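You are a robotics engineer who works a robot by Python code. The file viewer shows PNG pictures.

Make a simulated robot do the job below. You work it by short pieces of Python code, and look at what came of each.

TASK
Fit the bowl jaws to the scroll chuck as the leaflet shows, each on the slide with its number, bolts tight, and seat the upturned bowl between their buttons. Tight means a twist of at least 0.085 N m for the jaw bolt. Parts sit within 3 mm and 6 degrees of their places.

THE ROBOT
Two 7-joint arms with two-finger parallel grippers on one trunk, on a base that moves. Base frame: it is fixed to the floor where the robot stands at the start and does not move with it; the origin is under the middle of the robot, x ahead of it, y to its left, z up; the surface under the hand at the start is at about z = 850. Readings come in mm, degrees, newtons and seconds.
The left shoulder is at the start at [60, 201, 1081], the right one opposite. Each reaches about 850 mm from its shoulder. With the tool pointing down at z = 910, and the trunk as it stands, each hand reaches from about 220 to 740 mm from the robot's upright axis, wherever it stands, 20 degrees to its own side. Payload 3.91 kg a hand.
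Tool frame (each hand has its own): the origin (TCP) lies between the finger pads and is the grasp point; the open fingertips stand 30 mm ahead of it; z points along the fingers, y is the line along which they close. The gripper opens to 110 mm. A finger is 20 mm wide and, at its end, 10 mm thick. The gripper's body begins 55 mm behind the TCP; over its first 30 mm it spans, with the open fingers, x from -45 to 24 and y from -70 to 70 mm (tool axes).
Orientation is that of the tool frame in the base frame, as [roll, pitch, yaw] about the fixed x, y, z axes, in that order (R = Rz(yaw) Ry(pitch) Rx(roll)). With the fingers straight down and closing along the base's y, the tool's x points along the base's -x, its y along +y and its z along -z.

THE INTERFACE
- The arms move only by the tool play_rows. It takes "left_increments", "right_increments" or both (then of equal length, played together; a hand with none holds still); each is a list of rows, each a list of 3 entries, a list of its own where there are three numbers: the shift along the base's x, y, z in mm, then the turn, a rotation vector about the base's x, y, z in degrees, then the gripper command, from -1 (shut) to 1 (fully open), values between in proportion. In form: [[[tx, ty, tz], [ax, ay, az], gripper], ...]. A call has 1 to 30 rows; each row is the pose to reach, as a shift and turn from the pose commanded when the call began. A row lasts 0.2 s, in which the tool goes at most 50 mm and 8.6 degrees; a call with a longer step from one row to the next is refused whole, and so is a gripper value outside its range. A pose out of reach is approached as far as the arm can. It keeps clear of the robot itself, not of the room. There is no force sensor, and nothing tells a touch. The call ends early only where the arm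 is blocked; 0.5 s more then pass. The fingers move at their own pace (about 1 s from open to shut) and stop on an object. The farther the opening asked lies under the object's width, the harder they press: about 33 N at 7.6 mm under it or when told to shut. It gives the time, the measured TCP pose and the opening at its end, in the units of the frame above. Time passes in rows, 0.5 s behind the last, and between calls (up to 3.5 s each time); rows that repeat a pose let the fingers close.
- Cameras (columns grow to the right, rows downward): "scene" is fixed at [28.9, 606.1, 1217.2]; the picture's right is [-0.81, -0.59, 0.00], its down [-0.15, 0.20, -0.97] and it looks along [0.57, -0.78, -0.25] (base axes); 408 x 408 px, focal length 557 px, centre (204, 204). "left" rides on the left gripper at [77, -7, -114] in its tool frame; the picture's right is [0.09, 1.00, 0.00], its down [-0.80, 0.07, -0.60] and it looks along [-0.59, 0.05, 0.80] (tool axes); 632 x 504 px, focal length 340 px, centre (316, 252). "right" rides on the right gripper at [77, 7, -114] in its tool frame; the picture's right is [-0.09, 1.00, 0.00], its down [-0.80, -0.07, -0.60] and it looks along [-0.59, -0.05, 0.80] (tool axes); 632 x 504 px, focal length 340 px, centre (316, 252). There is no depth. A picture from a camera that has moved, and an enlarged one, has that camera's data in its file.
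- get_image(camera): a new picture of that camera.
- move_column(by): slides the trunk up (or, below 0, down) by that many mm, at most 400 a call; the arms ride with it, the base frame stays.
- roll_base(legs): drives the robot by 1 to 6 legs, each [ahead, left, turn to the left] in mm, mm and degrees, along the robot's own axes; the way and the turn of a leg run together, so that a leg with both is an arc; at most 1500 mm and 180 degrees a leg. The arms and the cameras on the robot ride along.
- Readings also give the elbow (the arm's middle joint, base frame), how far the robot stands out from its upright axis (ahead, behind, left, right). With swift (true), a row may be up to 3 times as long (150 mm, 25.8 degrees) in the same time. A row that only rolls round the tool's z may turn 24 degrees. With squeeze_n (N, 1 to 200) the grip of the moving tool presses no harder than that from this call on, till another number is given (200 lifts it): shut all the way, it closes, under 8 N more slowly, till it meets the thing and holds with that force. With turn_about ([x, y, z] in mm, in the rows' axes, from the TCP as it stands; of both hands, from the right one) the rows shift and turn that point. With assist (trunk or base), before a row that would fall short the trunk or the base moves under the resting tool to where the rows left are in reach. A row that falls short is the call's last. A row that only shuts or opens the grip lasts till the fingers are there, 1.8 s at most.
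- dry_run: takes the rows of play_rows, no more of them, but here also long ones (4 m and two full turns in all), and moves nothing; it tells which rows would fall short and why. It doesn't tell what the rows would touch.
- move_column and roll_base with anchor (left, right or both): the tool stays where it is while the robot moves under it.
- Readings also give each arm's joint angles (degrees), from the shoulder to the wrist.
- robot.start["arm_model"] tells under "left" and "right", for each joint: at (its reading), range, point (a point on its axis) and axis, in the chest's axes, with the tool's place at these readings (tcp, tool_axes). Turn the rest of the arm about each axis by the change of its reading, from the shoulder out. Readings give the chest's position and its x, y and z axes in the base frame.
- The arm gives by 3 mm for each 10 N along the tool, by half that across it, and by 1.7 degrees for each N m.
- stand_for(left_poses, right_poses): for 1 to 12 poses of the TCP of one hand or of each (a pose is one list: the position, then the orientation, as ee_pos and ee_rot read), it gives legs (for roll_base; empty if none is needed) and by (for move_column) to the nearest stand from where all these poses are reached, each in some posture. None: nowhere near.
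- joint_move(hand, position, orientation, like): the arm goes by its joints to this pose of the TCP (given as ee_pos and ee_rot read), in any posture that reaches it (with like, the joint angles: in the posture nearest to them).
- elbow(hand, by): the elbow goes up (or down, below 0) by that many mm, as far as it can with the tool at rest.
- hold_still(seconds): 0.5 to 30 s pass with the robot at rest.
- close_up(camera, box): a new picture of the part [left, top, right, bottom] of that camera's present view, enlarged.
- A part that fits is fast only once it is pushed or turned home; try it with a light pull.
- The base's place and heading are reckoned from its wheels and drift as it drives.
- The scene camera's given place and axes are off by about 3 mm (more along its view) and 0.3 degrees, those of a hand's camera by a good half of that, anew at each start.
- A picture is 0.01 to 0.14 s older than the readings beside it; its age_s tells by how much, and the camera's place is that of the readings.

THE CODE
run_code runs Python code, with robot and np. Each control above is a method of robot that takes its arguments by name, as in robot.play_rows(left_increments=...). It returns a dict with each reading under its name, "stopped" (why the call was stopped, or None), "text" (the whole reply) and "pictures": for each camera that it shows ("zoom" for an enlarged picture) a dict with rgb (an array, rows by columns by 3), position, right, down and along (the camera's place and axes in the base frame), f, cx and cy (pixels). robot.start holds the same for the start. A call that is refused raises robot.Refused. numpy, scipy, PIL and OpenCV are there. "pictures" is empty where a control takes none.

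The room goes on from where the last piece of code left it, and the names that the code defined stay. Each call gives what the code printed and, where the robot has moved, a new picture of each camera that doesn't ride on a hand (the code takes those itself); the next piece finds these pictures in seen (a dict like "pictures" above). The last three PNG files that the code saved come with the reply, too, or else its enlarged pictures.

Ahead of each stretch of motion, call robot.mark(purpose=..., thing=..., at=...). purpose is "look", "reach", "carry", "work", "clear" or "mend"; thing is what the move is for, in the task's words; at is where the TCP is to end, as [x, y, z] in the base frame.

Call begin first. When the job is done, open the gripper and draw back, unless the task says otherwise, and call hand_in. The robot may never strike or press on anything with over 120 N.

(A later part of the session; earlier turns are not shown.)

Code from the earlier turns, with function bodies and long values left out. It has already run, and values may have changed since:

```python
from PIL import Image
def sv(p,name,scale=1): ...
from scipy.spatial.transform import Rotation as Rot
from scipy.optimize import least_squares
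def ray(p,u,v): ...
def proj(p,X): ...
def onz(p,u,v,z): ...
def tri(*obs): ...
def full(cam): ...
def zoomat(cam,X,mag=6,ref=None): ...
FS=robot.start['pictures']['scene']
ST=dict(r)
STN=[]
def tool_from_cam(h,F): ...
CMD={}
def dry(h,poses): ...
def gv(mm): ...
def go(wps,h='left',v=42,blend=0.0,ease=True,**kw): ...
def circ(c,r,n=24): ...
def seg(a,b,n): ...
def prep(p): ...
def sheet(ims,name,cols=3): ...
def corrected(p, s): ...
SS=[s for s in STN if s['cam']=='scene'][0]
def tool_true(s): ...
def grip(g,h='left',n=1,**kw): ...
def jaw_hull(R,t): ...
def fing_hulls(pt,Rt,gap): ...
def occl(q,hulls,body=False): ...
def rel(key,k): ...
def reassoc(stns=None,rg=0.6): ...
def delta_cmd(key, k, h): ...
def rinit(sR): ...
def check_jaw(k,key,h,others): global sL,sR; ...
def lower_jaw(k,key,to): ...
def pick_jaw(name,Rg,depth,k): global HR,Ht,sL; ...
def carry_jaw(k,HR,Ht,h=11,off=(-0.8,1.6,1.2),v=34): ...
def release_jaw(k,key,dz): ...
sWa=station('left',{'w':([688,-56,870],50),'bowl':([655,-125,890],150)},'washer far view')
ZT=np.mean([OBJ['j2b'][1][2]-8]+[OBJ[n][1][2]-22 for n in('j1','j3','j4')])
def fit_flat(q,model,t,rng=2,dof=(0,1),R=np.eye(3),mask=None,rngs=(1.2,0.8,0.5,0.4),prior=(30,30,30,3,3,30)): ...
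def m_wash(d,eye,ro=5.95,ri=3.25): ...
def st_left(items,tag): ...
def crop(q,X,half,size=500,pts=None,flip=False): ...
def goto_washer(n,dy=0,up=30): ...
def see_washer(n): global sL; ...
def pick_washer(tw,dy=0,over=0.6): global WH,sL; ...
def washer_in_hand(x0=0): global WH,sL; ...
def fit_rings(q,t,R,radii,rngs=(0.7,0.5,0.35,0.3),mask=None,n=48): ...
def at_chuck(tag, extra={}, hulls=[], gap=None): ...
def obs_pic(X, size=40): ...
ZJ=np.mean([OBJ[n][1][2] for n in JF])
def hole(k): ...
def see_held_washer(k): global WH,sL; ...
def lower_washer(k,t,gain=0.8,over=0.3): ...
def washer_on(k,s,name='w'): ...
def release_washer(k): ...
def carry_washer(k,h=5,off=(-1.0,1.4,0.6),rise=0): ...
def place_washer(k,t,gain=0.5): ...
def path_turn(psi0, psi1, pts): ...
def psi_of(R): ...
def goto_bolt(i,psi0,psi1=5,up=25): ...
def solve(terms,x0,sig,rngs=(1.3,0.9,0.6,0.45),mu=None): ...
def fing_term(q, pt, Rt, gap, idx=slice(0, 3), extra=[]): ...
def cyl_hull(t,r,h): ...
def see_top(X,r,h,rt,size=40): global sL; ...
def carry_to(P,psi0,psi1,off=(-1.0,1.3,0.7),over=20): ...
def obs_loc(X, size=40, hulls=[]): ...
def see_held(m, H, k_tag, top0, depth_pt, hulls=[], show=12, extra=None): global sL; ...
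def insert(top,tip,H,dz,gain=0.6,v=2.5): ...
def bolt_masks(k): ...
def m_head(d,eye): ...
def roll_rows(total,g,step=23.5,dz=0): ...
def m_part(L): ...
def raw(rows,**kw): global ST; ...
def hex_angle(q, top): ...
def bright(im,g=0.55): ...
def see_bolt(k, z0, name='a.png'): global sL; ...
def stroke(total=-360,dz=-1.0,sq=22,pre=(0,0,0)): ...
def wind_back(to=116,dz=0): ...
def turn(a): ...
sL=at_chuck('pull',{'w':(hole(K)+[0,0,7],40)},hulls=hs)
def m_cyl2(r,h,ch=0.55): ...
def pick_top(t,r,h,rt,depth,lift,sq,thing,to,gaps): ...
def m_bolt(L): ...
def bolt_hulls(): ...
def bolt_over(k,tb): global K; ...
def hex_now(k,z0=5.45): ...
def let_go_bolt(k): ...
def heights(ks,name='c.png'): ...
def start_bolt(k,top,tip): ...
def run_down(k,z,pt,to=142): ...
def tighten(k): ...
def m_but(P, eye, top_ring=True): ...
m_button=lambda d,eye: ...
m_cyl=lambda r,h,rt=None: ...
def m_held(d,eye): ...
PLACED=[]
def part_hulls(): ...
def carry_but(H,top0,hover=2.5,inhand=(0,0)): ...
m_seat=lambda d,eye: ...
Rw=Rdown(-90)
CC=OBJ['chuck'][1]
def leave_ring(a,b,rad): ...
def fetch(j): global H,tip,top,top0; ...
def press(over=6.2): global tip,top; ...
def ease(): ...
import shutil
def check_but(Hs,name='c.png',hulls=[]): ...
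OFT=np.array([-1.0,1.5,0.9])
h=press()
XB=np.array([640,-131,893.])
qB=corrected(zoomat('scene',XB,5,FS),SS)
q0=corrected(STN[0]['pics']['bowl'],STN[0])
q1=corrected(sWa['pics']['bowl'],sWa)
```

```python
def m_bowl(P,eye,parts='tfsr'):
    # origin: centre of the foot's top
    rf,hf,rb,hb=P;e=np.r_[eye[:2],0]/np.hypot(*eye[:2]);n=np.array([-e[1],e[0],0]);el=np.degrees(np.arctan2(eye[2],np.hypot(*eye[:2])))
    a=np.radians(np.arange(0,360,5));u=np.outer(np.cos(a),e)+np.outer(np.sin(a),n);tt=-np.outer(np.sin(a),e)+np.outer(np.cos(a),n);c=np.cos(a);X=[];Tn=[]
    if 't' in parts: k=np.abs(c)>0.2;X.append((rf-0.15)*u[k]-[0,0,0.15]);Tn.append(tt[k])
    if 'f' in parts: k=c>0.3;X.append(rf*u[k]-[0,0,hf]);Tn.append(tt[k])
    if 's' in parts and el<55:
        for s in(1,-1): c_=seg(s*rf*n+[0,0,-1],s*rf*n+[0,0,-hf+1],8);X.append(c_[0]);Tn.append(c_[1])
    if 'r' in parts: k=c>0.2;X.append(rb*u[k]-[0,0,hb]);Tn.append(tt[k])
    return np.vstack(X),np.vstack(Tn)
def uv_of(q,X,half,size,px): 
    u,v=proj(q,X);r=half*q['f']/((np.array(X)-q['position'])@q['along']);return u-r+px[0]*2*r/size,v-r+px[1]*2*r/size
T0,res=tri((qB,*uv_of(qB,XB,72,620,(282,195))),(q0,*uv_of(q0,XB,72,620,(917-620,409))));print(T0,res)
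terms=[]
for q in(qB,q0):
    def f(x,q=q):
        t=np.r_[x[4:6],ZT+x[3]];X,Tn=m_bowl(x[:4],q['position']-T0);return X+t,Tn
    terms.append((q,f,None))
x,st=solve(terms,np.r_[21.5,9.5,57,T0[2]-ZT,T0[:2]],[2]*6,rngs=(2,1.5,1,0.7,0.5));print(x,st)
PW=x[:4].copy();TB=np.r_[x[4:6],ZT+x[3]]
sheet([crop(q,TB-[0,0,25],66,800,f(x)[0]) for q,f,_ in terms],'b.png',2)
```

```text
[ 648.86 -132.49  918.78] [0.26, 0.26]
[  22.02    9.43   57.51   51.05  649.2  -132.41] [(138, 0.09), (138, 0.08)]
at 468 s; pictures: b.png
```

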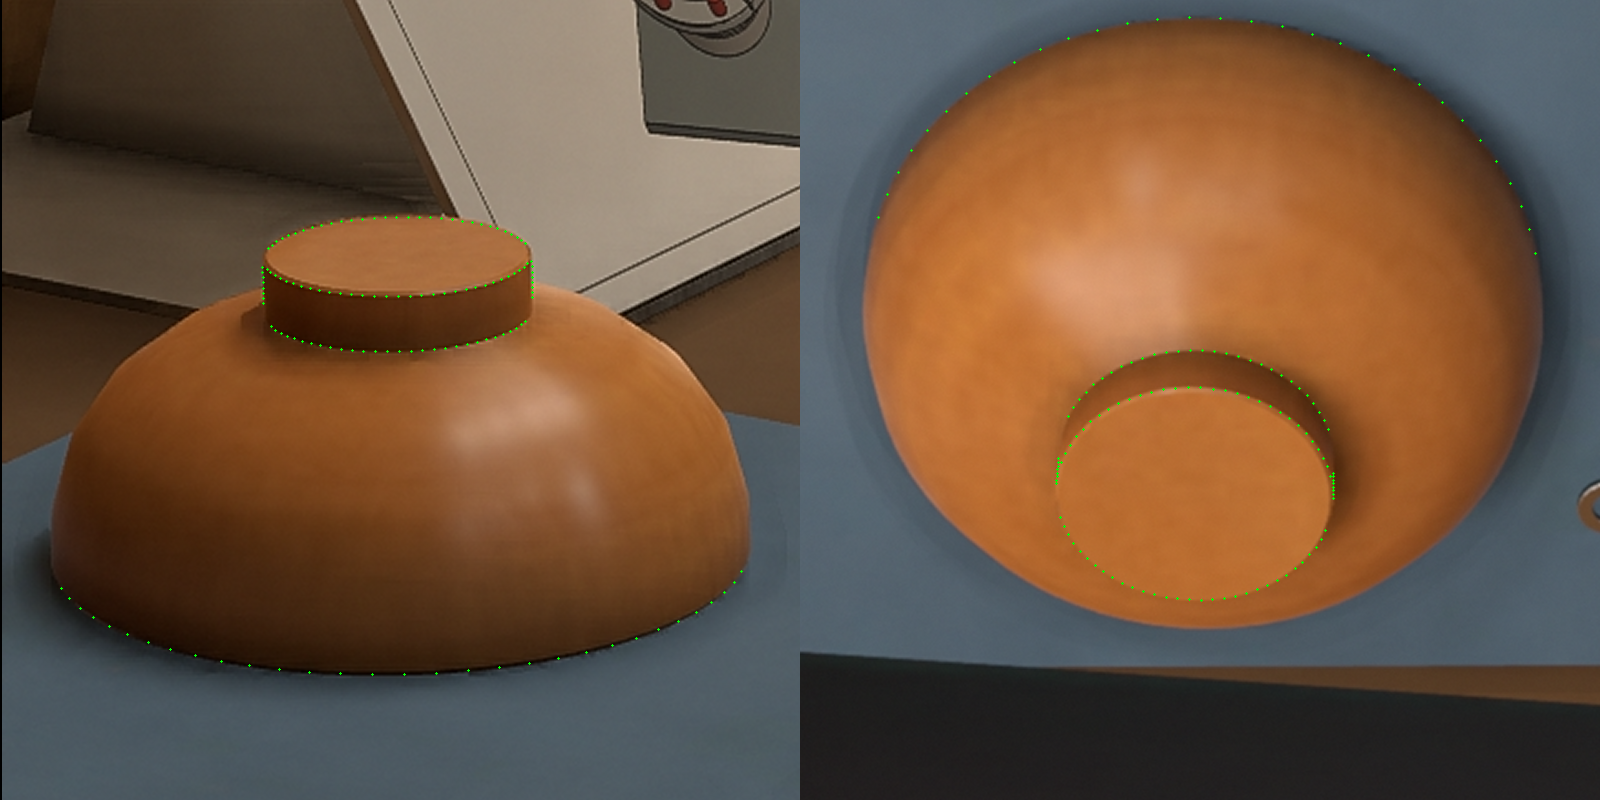

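```python
Fs=corrected(full('scene'),SS)
for uv in[(186,231),(262,195)]: print('leaflet foot',onz(Fs,*uv,850))
A=onz(Fs,186,231,850);B=onz(Fs,262,195,850);u=(B-A)/np.linalg.norm(B-A)
o,d1=ray(Fs,117,107);o,d2=ray(Fs,216,96)
s=least_squares(lambda x:np.r_[(o+x[1]*d2)-(o+x[0]*d1)-x[2]*u,(o+x[0]*d1-A)@u+25],[1000,1200,250]);print(o+s.x[0]*d1,o+s.x[1]*d2,s.fun)
pg=TB+[0,0,30-7.8]-OFT
print(dry('left',[(CMD['left'][0]+[0,0,30],Rw),(np.r_[pg[:2],1003],Rw),(pg,Rw),(np.r_[pg[:2],1050],Rw),(np.r_[CC[:2],1050],Rw),(np.r_[CC[:2],1010],Rw)]))
sv(full('right'),'b.png',1.6);Image.open('b.png').rotate(180).save('b.png')
```

```text
leaflet foot [ 739.45 -306.86  850.  ]
leaflet foot [ 770.58 -685.83  850.  ]
[ 895.87 -268.92 1110.83] [ 930.49 -692.59 1109.57] [-0.17 -0.01 -1.26 -0.  ]
every row is in reach
at 468 s; pictures: scene, b.png
```

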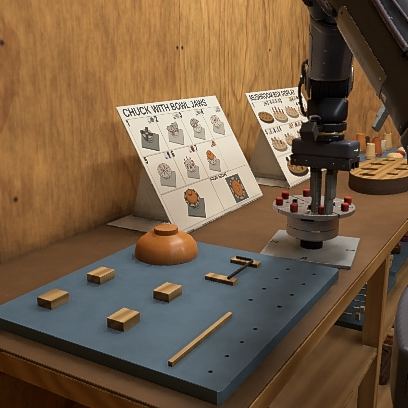

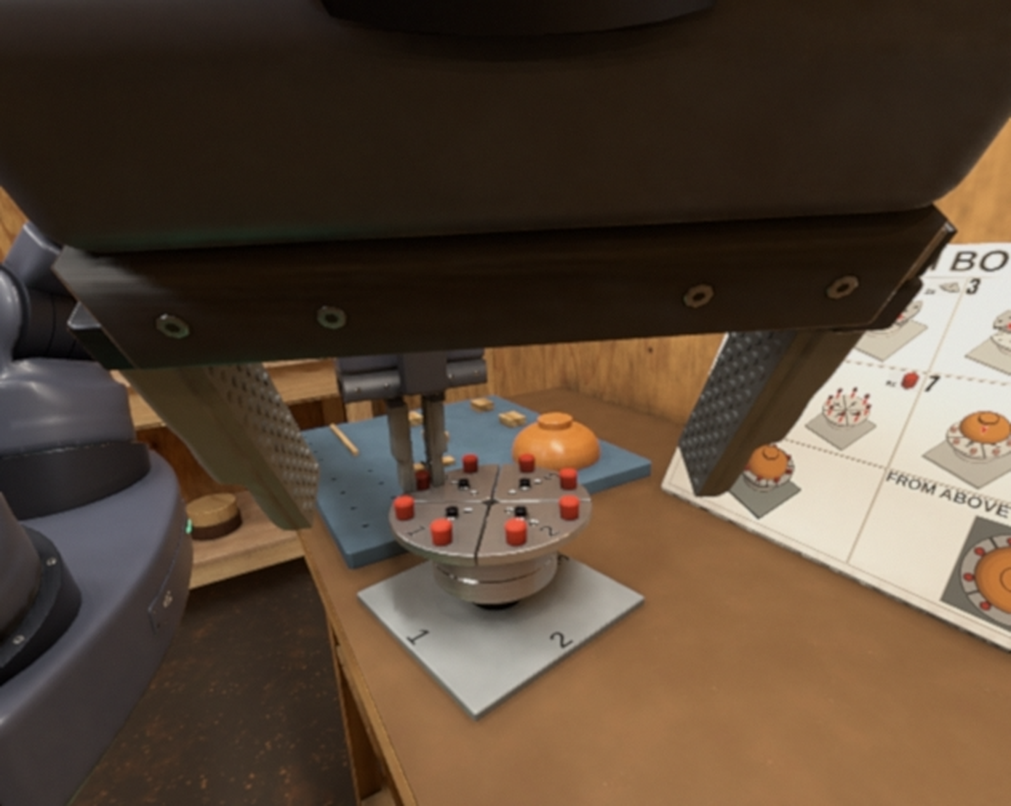

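```python
p0=CMD['left'][0]
robot.mark(purpose='clear',thing='button',at=(p0+[0,0,28]).tolist())
grip(gv(26))
robot.mark(purpose='reach',thing='bowl',at=(TB+[0,0,22]).tolist())
pg=TB+[0,0,30-7.6]-np.array([-1.2,1.7,0.8])
go([(p0+[0,0,16],Rw,None,14),(np.r_[p0[:2],1003],Rw,None,26),(np.r_[(0.3*p0+0.7*pg)[:2],1000],Rw,gv(58),42),(pg+[0,0,34],Rw,None,42),(pg+[0,0,12],Rw,None,14),(pg,Rw,None,6)],blend=0.7)
def see_foot(X):
    global sL
    gap=ST['left_finger_gap'];sL=st_left({'w':(X,85)},'bowl');q=corrected(sL['pics']['w'],sL);pt,Rt=tool_true(sL);fh=fing_hulls(pt,Rt,gap)
    qs=corrected(zoomat('scene',X-[0,0,15],5,FS),SS)
    Xl,Tl=m_bowl(PW,q['position']-X,'tf');Xs,Ts=m_bowl(PW,qs['position']-X)
    near=[h for h in fh if (h.mean(0)-X)@qs['along']<0]
    terms=[(q,lambda x:(Xl+X+np.r_[x[3:5],0]-x[:3],Tl),occl(q,fh,True)),(qs,lambda x:(Xs+X+np.r_[x[3:5],0],Ts),occl(qs,near)),fing_term(qs,pt,Rt,gap,extra=[cyl_hull(X,22.3,10)])]
    x,st=solve(terms,np.zeros(5),[.8,.8,.8,.5,.5],rngs=(2,1.3,0.9,0.6,0.45));sL['d'][:3]+=x[:3];pt=pt+x[:3];t=X+np.r_[x[3:5],0]
    print('shift',x,st,'foot',t,'tool-foot',pt-t,'true-cmd',pt-sL['cmd'][0])
    q=corrected(sL['pics']['w'],sL)
    sheet([crop(q,t,42,700,Xl+t),crop(qs,X,45,700,np.vstack([Xs+t,terms[2][1](x)[0]]))],'a.png',2)
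    return t,pt
t,pt=see_foot(TB)
check_but(PLACED)
```

```text
gap 26.2 t 468.6
left t 471.9 cmd [ 650.4  -134.11  940.39] cam-tcp [-2.57  0.94 -0.42] rot [ 0.32 -0.01 -0.14] read [-2.    2.51  1.41] gap 58.3 q [-12.8, 61.1, 9.2, 58.9, -29.4, 69.5, -59.8] trunk [-525.0, 65.0]
shift [-0.1  -0.03  0.1  -0.18  0.18] [(87, 0.07), (111, 0.11), (27, 0.09)] foot [ 649.02 -132.24  918.79] tool-foot [-0.54 -0.38 22.41] true-cmd [-1.92  1.5   0.81]
button [ 508.28 -409.49] off [-0.04  0.34 -0.12 -0.21 -0.03] [(61, 0.07), (55, 0.08)]
button [ 459.6  -422.76] off [ 0.05  0.14 -0.05 -0.45 -0.3 ] [(61, 0.07), (60, 0.16)]
button [ 533.1  -365.61] off [-0.05  0.39 -0.1   0.95  0.37] [(51, 0.07), (56, 0.11)]
button [ 415.37 -398.46] off [ 0.56  0.1  -0.01 -0.35 -1.13] [(47, 0.1), (58, 0.16)]
button [ 519.45 -317.03] off [ 0.12  0.37 -0.17  1.05 -0.03] [(61, 0.06), (59, 0.11)]
button [ 402.13 -349.76] off [ 0.05 -0.34  0.01 -0.16 -1.  ] [(61, 0.06), (61, 0.14)]
button [ 475.71 -292.12] off [ 0.18  0.12 -0.1   0.56  0.3 ] [(60, 0.06), (59, 0.12)]
button [ 427.11 -305.69] off [ 0.24 -0.1  -0.03  1.01 -0.08] [(61, 0.04), (60, 0.08)]
at 472 s; pictures: scene, a.png, c.png
```

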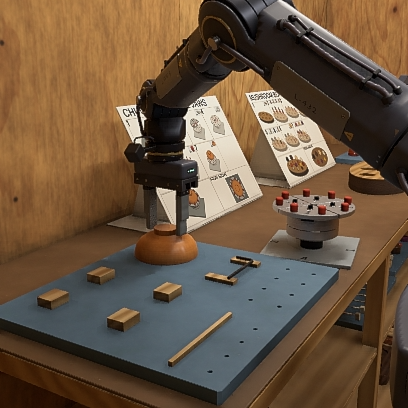

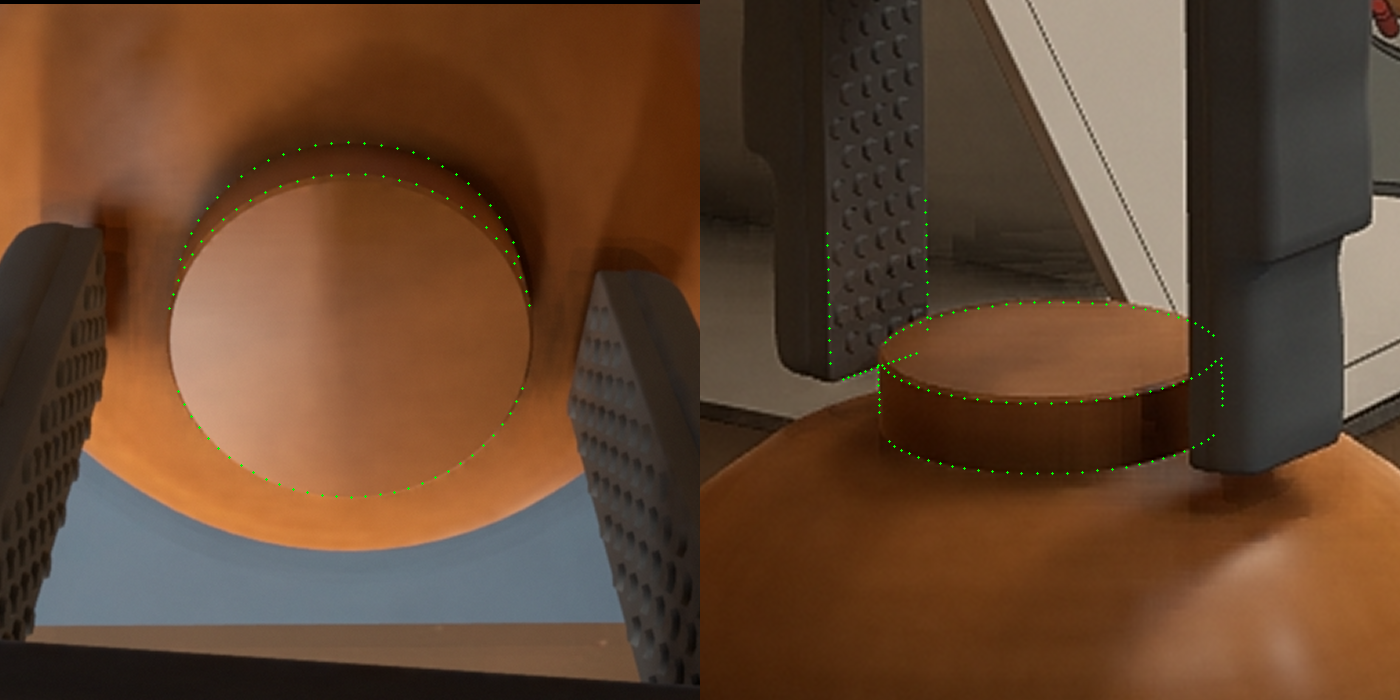

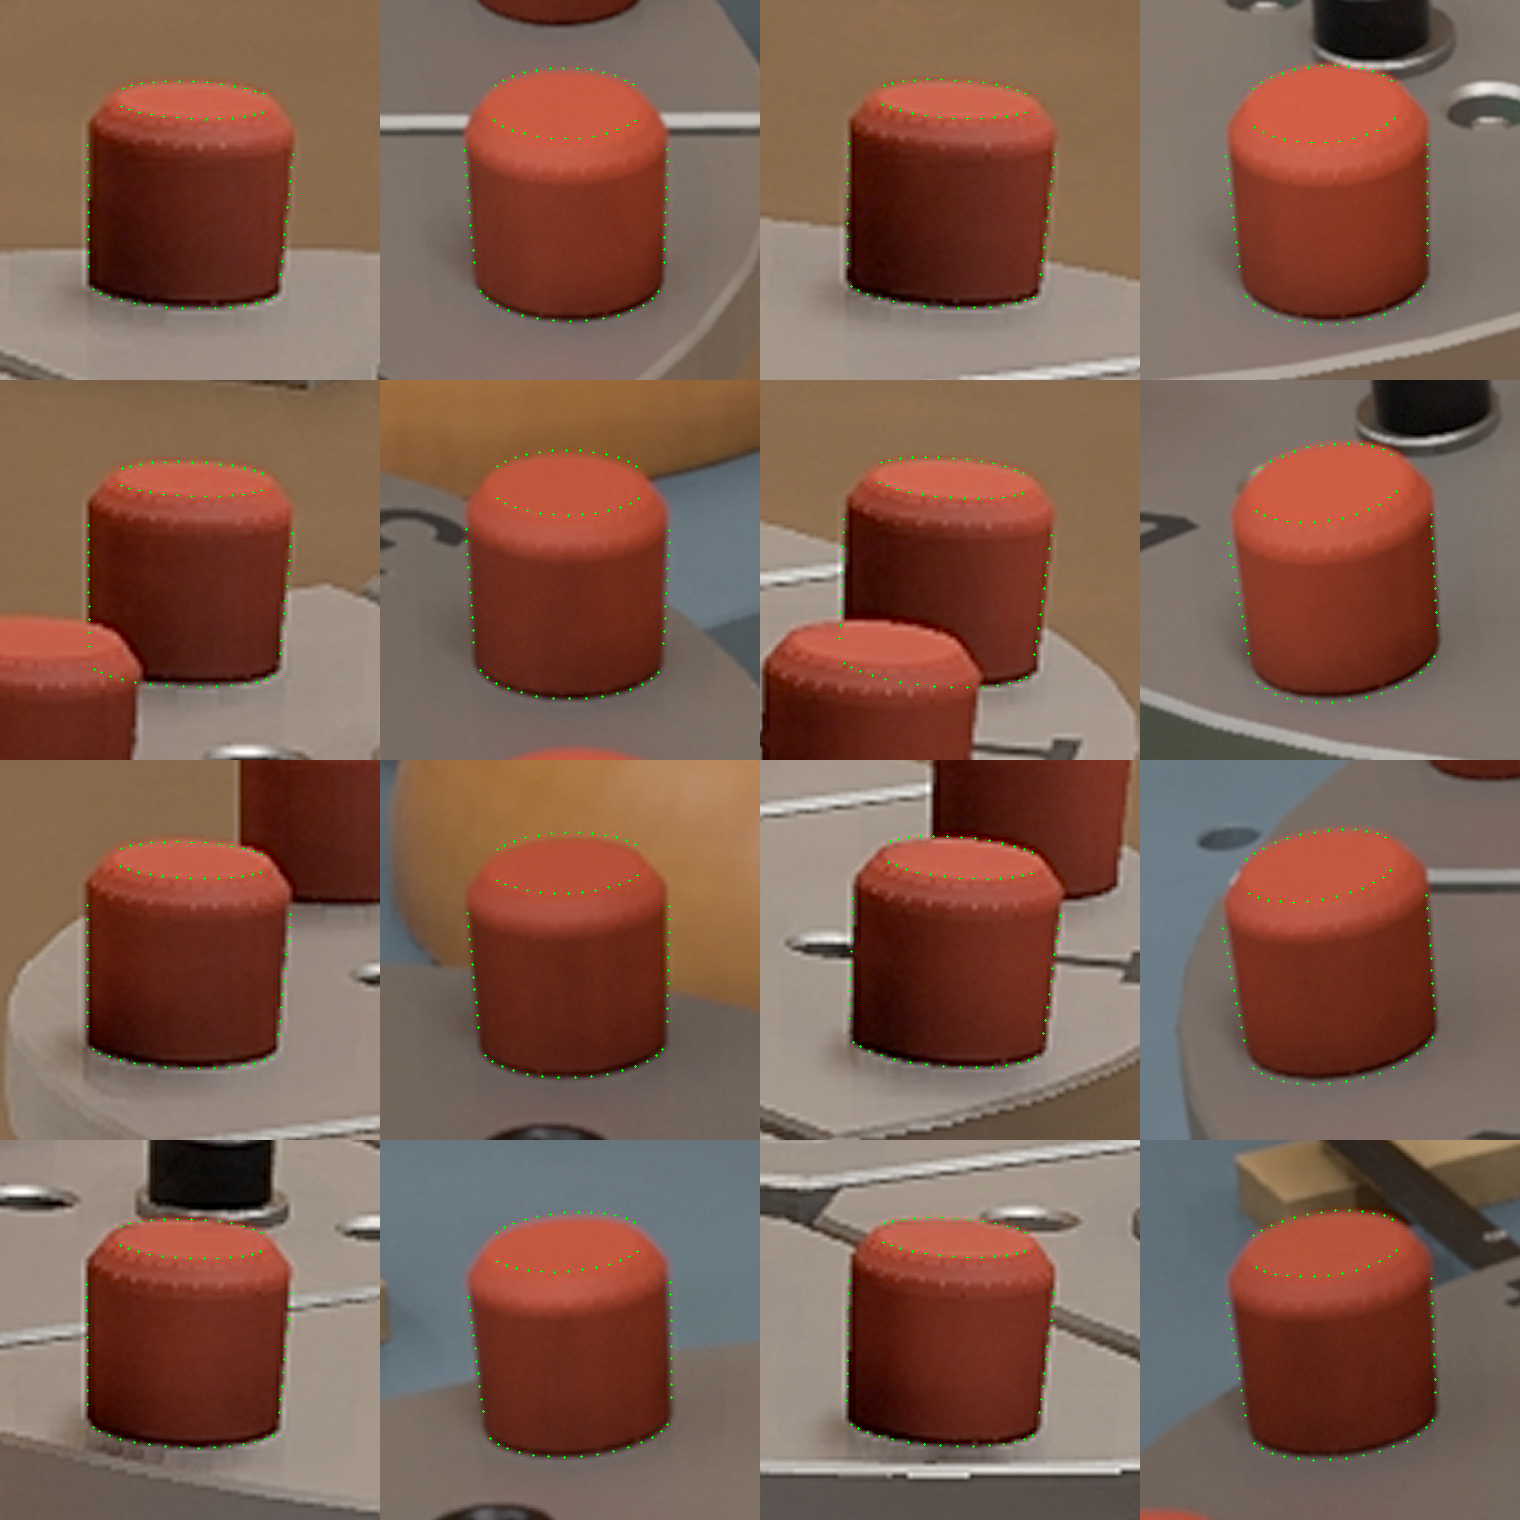

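```python
heights([1,2,3,4])
RC=np.r_[np.mean([h[:2] for h in PLACED],0)+[0.14,0.15],ZJ];print('ring centre',RC,'chuck',CC)
grip(-1,squeeze_n=30);assert 40<ST['left_finger_gap']<45
robot.mark(purpose='carry',thing='bowl',at=(RC+[0,0,51+22.4]).tolist())
p0=CMD['left'][0];p=RC+[0,0,14+3.5+51.05+22.4]-np.array([-1.1,1.6,0.3])+[0,-0.4,0];e=leave_ring(p,p0,160)
go([(p0+[0,0,8],Rw,None,6),(p0+[0,0,42],Rw,None,20),(np.r_[e,1048],Rw,None,32),(np.r_[p[:2],1048],Rw,None,32),(p+[0,0,5],Rw,None,9),(p,Rw,None,4)],blend=0.8)
def see_bowl(t0,R0=np.eye(3),held=True,name='a.png',rngs=(2.2,1.5,1,0.7,0.5)):
    F=full('left');pt,Rt=tool_from_cam('left',F);gap=ST['left_finger_gap'];fh=fing_hulls(pt,Rt,gap+1) if held else []
    bh=[np.vstack([circ(t0-[0,0,51],58.5)[0],circ(t0-[0,0,32],56)[0],circ(t0-[0,0,18],44)[0],circ(t0,23)[0]])]
    qs=corrected(zoomat('scene',t0-[0,0,32],4.6,FS),SS);qr=obs_loc(t0-[0,0,32],130,fh+bh+part_hulls());terms=[]
    for q in(qs,qr):
        X,Tn=m_bowl(PW,q['position']-t0)
        def f(x,X=X,Tn=Tn):
            R=Rot.from_rotvec([x[3],x[4],0],degrees=True).as_matrix()@R0;return (X+[0,0,51.05])@R.T+t0-[0,0,51.05]+x[:3],Tn@R.T
        near=fh+[h for h in part_hulls()[4:] if (h.mean(0)-RC)[:2]@(q['position']-RC)[:2]>0]
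        terms.append((q,f,occl(q,near)))
    x,st=solve(terms,np.zeros(5),[1.5,1.5,1.5,1.5,1.5],rngs=rngs);rim=t0-[0,0,51.05]+x[:3]
    print('rim-RC',rim-RC,'lean',x[3:],st,'gap',gap)
    sheet([bright(crop(q,t0-[0,0,35],76,900,f(x)[0],i==1),0.8) for i,(q,f,_) in enumerate(terms)],name,2)
    return rim,x[3:]
rim,lean=see_bowl(CMD['left'][0]+[-1.1,2.0,0.3-22.4])
sv(full('left'),'b.png',1.5)
```

```text
bolt 1 top over washer 5.41 [0.24 0.02] [(30, 0.09), (30, 0.11)]
bolt 2 top over washer 5.38 [-0.   -0.01] [(30, 0.08), (30, 0.07)]
bolt 3 top over washer 5.26 [ 0.13 -0.01] [(30, 0.06), (30, 0.11)]
bolt 4 top over washer 5.32 [ 0.01 -0.01] [(30, 0.11), (30, 0.12)]
ring centre [ 467.73 -357.47  941.38] chuck [ 467.68 -357.69  933.3 ]
gap 42.2 t 473.1
left t 476.9 cmd [ 468.83 -359.47 1032.03] cam-tcp [-0.9   2.33  0.84] rot [ 0.04 -0.24 -0.11] read [ 0.37  1.17 -0.83] gap 42.2 q [-41.8, 56.9, 13.1, 66.5, -24.6, 74.9, -29.6] trunk [-525.0, 65.0]
rim-RC [ 0.55 -0.08 17.61] lean [ 0.2 -0.3] [(87, 0.24), (92, 0.06)] gap 42.2
at 477 s; pictures: scene, c.png, a.png, b.png
```

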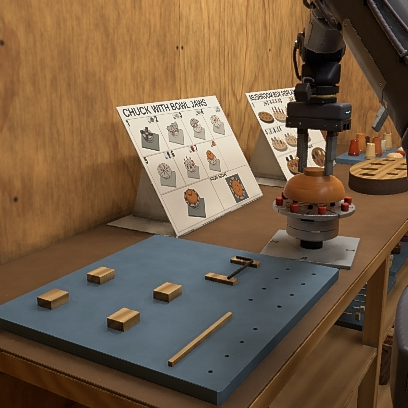

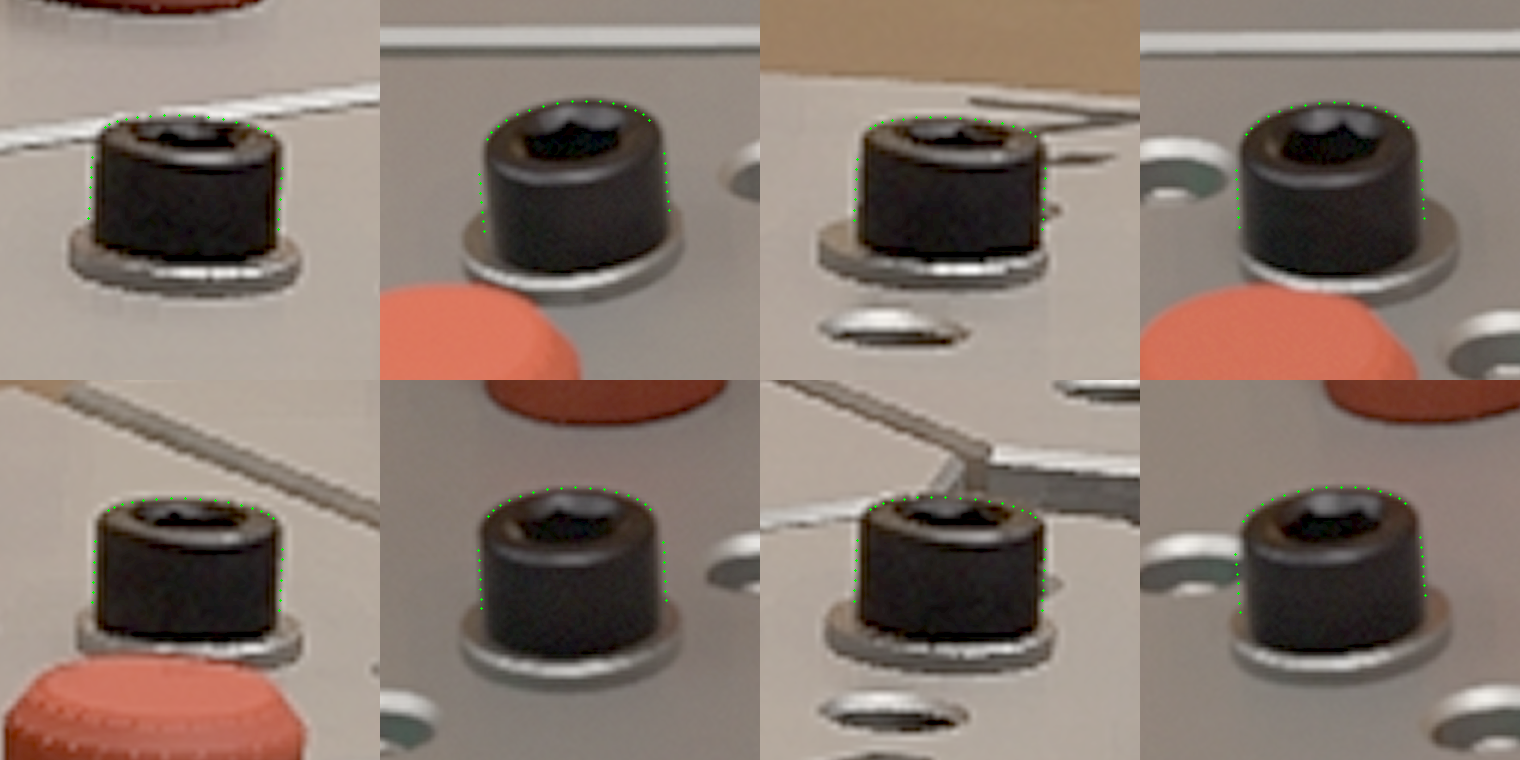

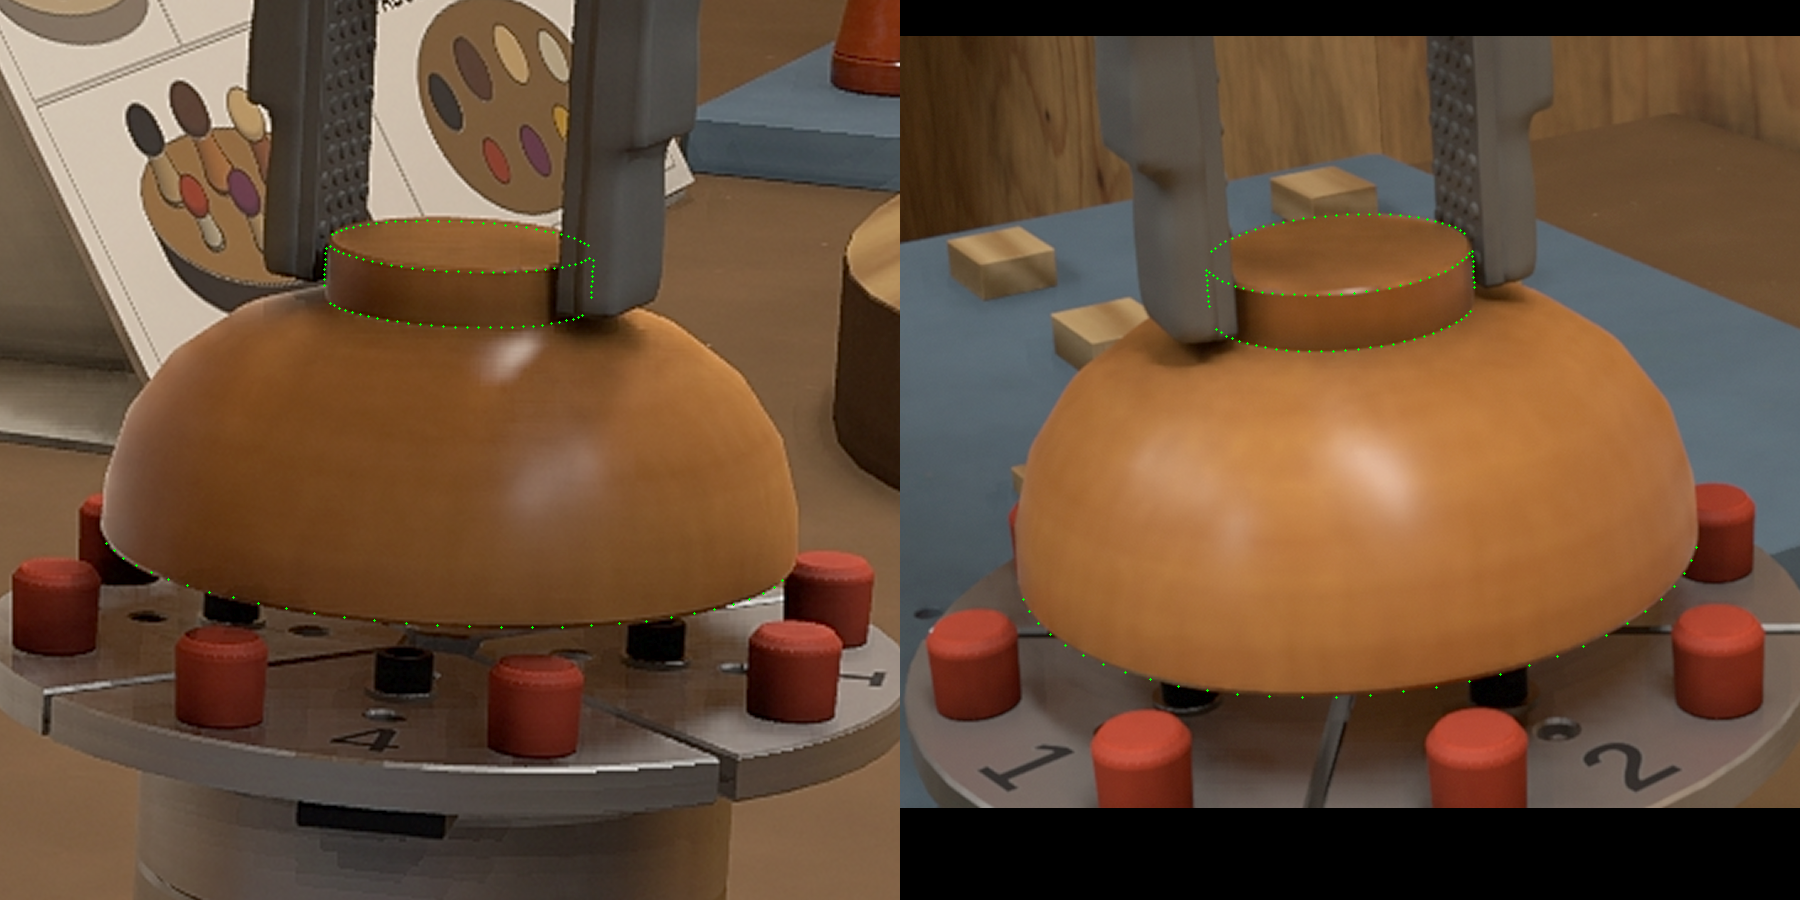

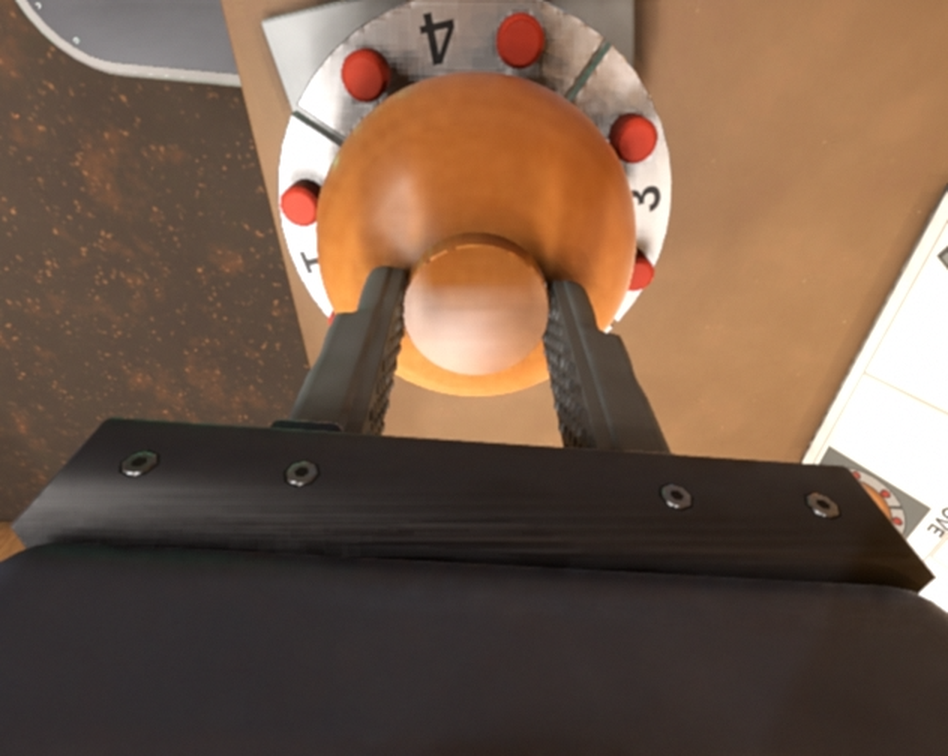

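```python
e=rim-RC;p0=CMD['left'][0];p1=p0-0.65*np.r_[e[:2],0]
go([(p1-[0,0,3],Rw,None,2.5),(p1-[0,0,e[2]+2.5],Rw,None,3.2)])
pt,Rt=tool_from_cam('left',full('left'));zt=0.5*(pt[2]+ST['left_ee_pos'][2])
rim,lean=see_bowl(np.r_[RC[:2],zt-22.3])
```

```text
left t 478.9 cmd [ 468.47 -359.41 1011.92] cam-tcp [0.17 3.27 4.67] rot [-0.06 -0.06 -0.13] read [-0.47  2.61  3.78] gap 42.2 q [-41.2, 58.0, 12.8, 67.8, -24.9, 72.5, -29.4] trunk [-525.0, 65.0]
rim-RC [ 0.79 -0.55  0.35] lean [-0.34 -0.34] [(78, 0.11), (86, 0.15)] gap 42.2
at 479 s; pictures: scene, a.png
```

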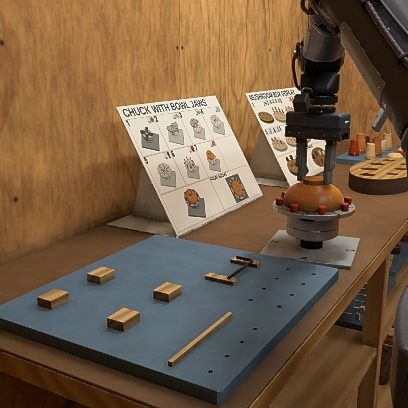

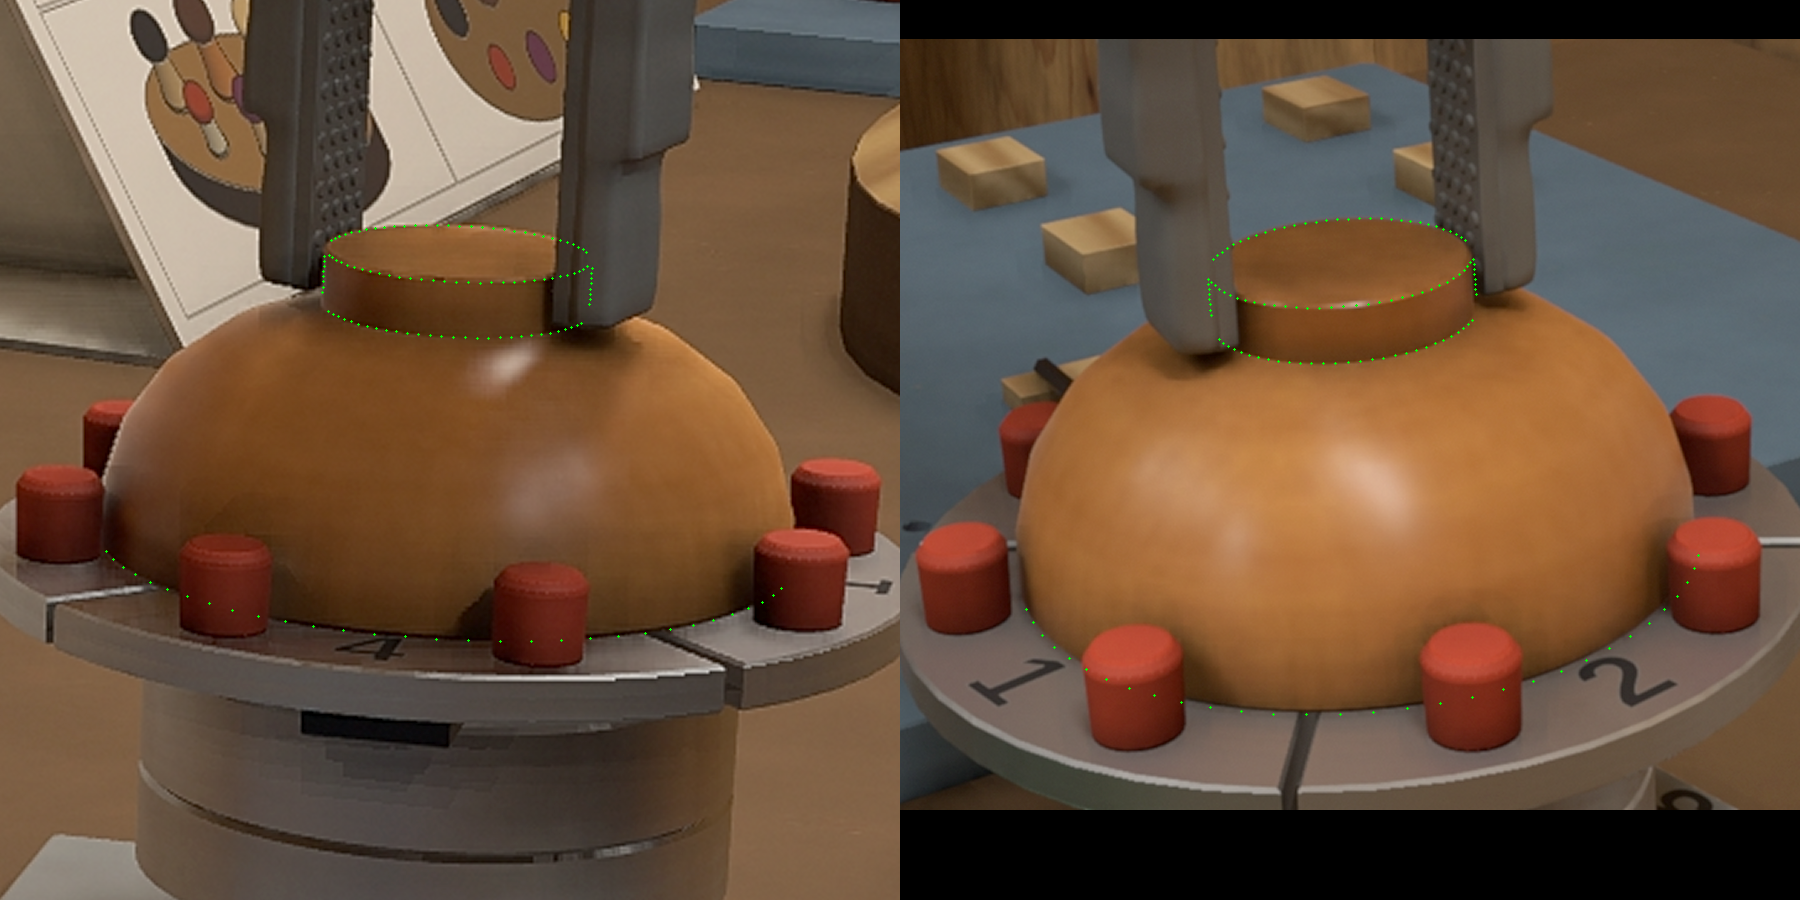

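```python
ims=[]
for a in(140,114,90):
    X=RC+57.5*np.array([np.cos(np.radians(a)),np.sin(np.radians(a)),0]);q=corrected(zoomat('scene',X,6,FS),SS)
    ims.append(bright(crop(q,X+[0,0,3],18,560),0.6))
Fr=full('right')
for a in(-140,-115,-75):
    X=RC+57.5*np.array([np.cos(np.radians(a)),np.sin(np.radians(a)),0]);q=zoomat('right',X,6,Fr)
    ims.append(bright(crop(q,X+[0,0,3],18,560,None,True),0.6))
sheet(ims,'b.png',3)
```

```text
at 479 s; pictures: b.png
```

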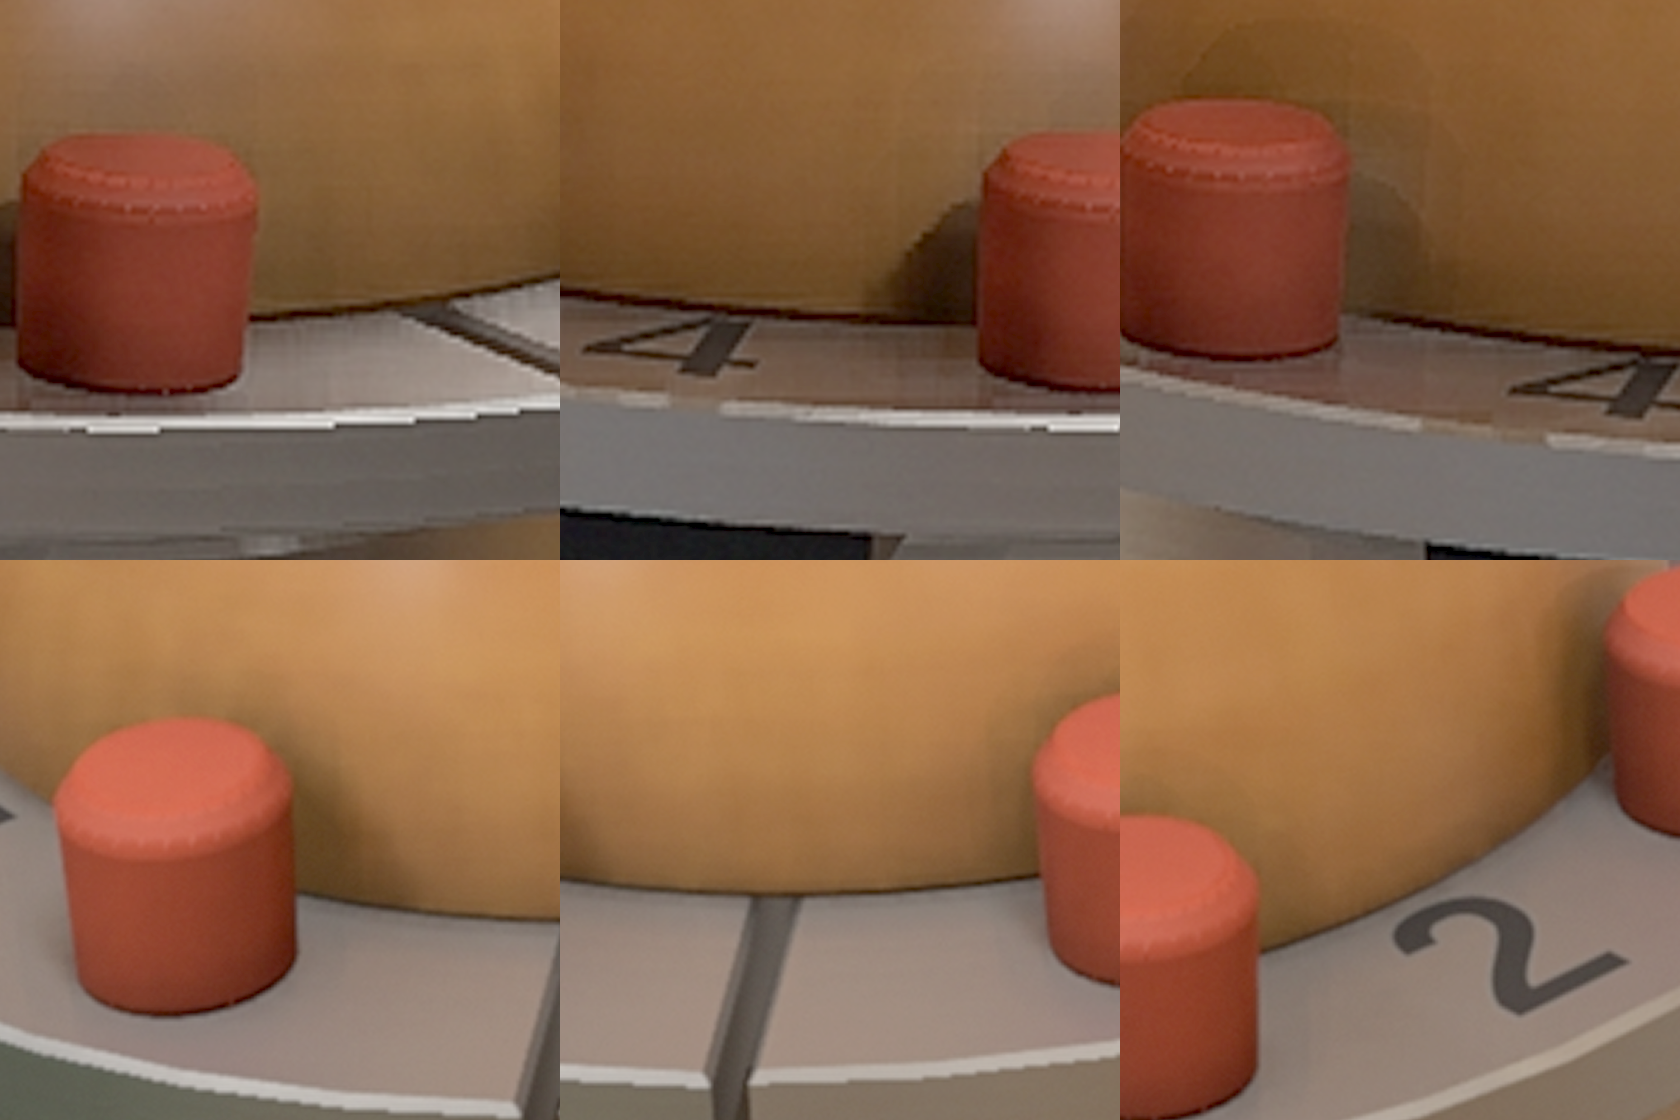

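```python
robot.mark(purpose='work',thing='bowl',at=(RC+[0,0,51+22.3]).tolist())
go([(CMD['left'][0]-[0,0,3],Rw,None,2)])
rim,lean=see_bowl(rim+[0,0,51.05],rngs=(1.2,0.9,0.7,0.5))
```

```text
left t 479.6 cmd [ 468.47 -359.41 1008.92] cam-tcp [0.17 3.27 7.67] rot [-0.06 -0.06 -0.13] read [-0.47  2.61  6.78] gap 42.2 q [-41.2, 58.1, 12.8, 67.7, -24.9, 72.6, -29.4] trunk [-525.0, 65.0]
rim-RC [ 0.89 -0.56  0.32] lean [-0.29 -0.41] [(78, 0.13), (86, 0.15)] gap 42.2
at 480 s; pictures: scene, a.png
```

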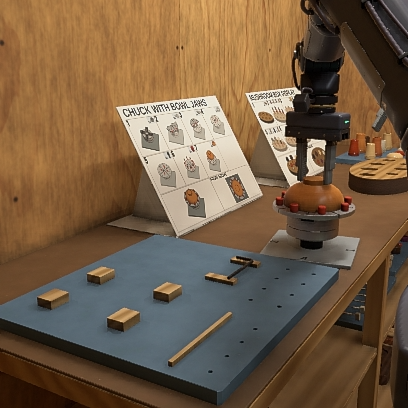

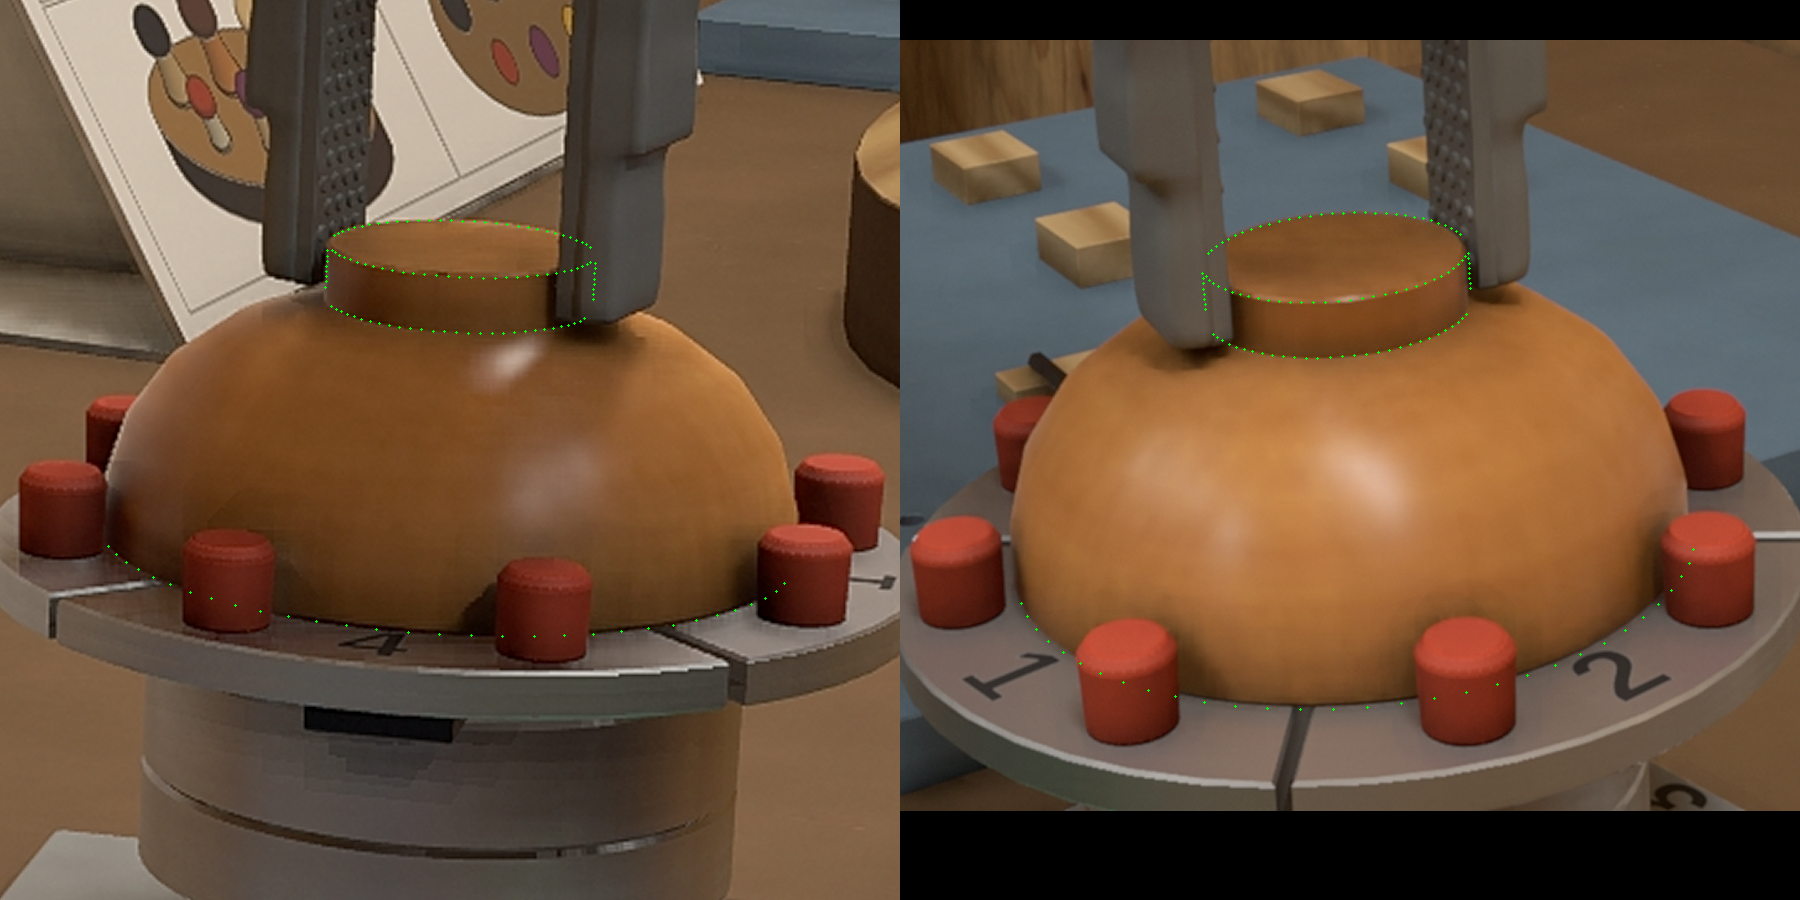

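```python
p0=CMD['left'][0];pe=np.array([430,-250,1140.])
robot.mark(purpose='clear',thing='bowl',at=pe.tolist())
go([(p0+[0,0,5.5],Rw,None,4)])
grip(gv(62))
p0=CMD['left'][0]
go([(p0+[0,0,14],Rw,None,10),(p0+[0,0,55],Rw,1,26),(pe,Rw,None,38)],blend=0.9)
rim,lean=see_bowl(rim+[0,0,51.05],held=False,rngs=(1.5,1.0,0.7,0.5))
sv(full('left'),'b.png',1.6);sv(full('scene'),'c.png',2.5)
```

```text
left t 480.3 cmd [ 468.47 -359.41 1014.42] cam-tcp [0.04 3.35 2.18] rot [-0.07 -0.07 -0.1 ] read [-0.57  2.61  1.28] gap 42.2 q [-41.2, 57.8, 12.8, 68.0, -24.9, 72.5, -29.3] trunk [-525.0, 65.0]
gap 62.2 t 481.1
left t 483.3 cmd [ 430. -250. 1140.] cam-tcp [-2.04  0.21  1.33] rot [0.05 0.05 0.12] read [-1.9  1.4  0.2] gap 109.9 q [-37.0, 33.7, 15.1, 80.7, -21.0, 83.2, -33.8] trunk [-525.0, 65.0]
rim-RC [ 0.19 -0.65  0.34] lean [-0.14 -0.3 ] [(125, 0.1), (124, 0.19)] gap 109.9
at 483 s; pictures: scene, a.png, b.png, c.png
```

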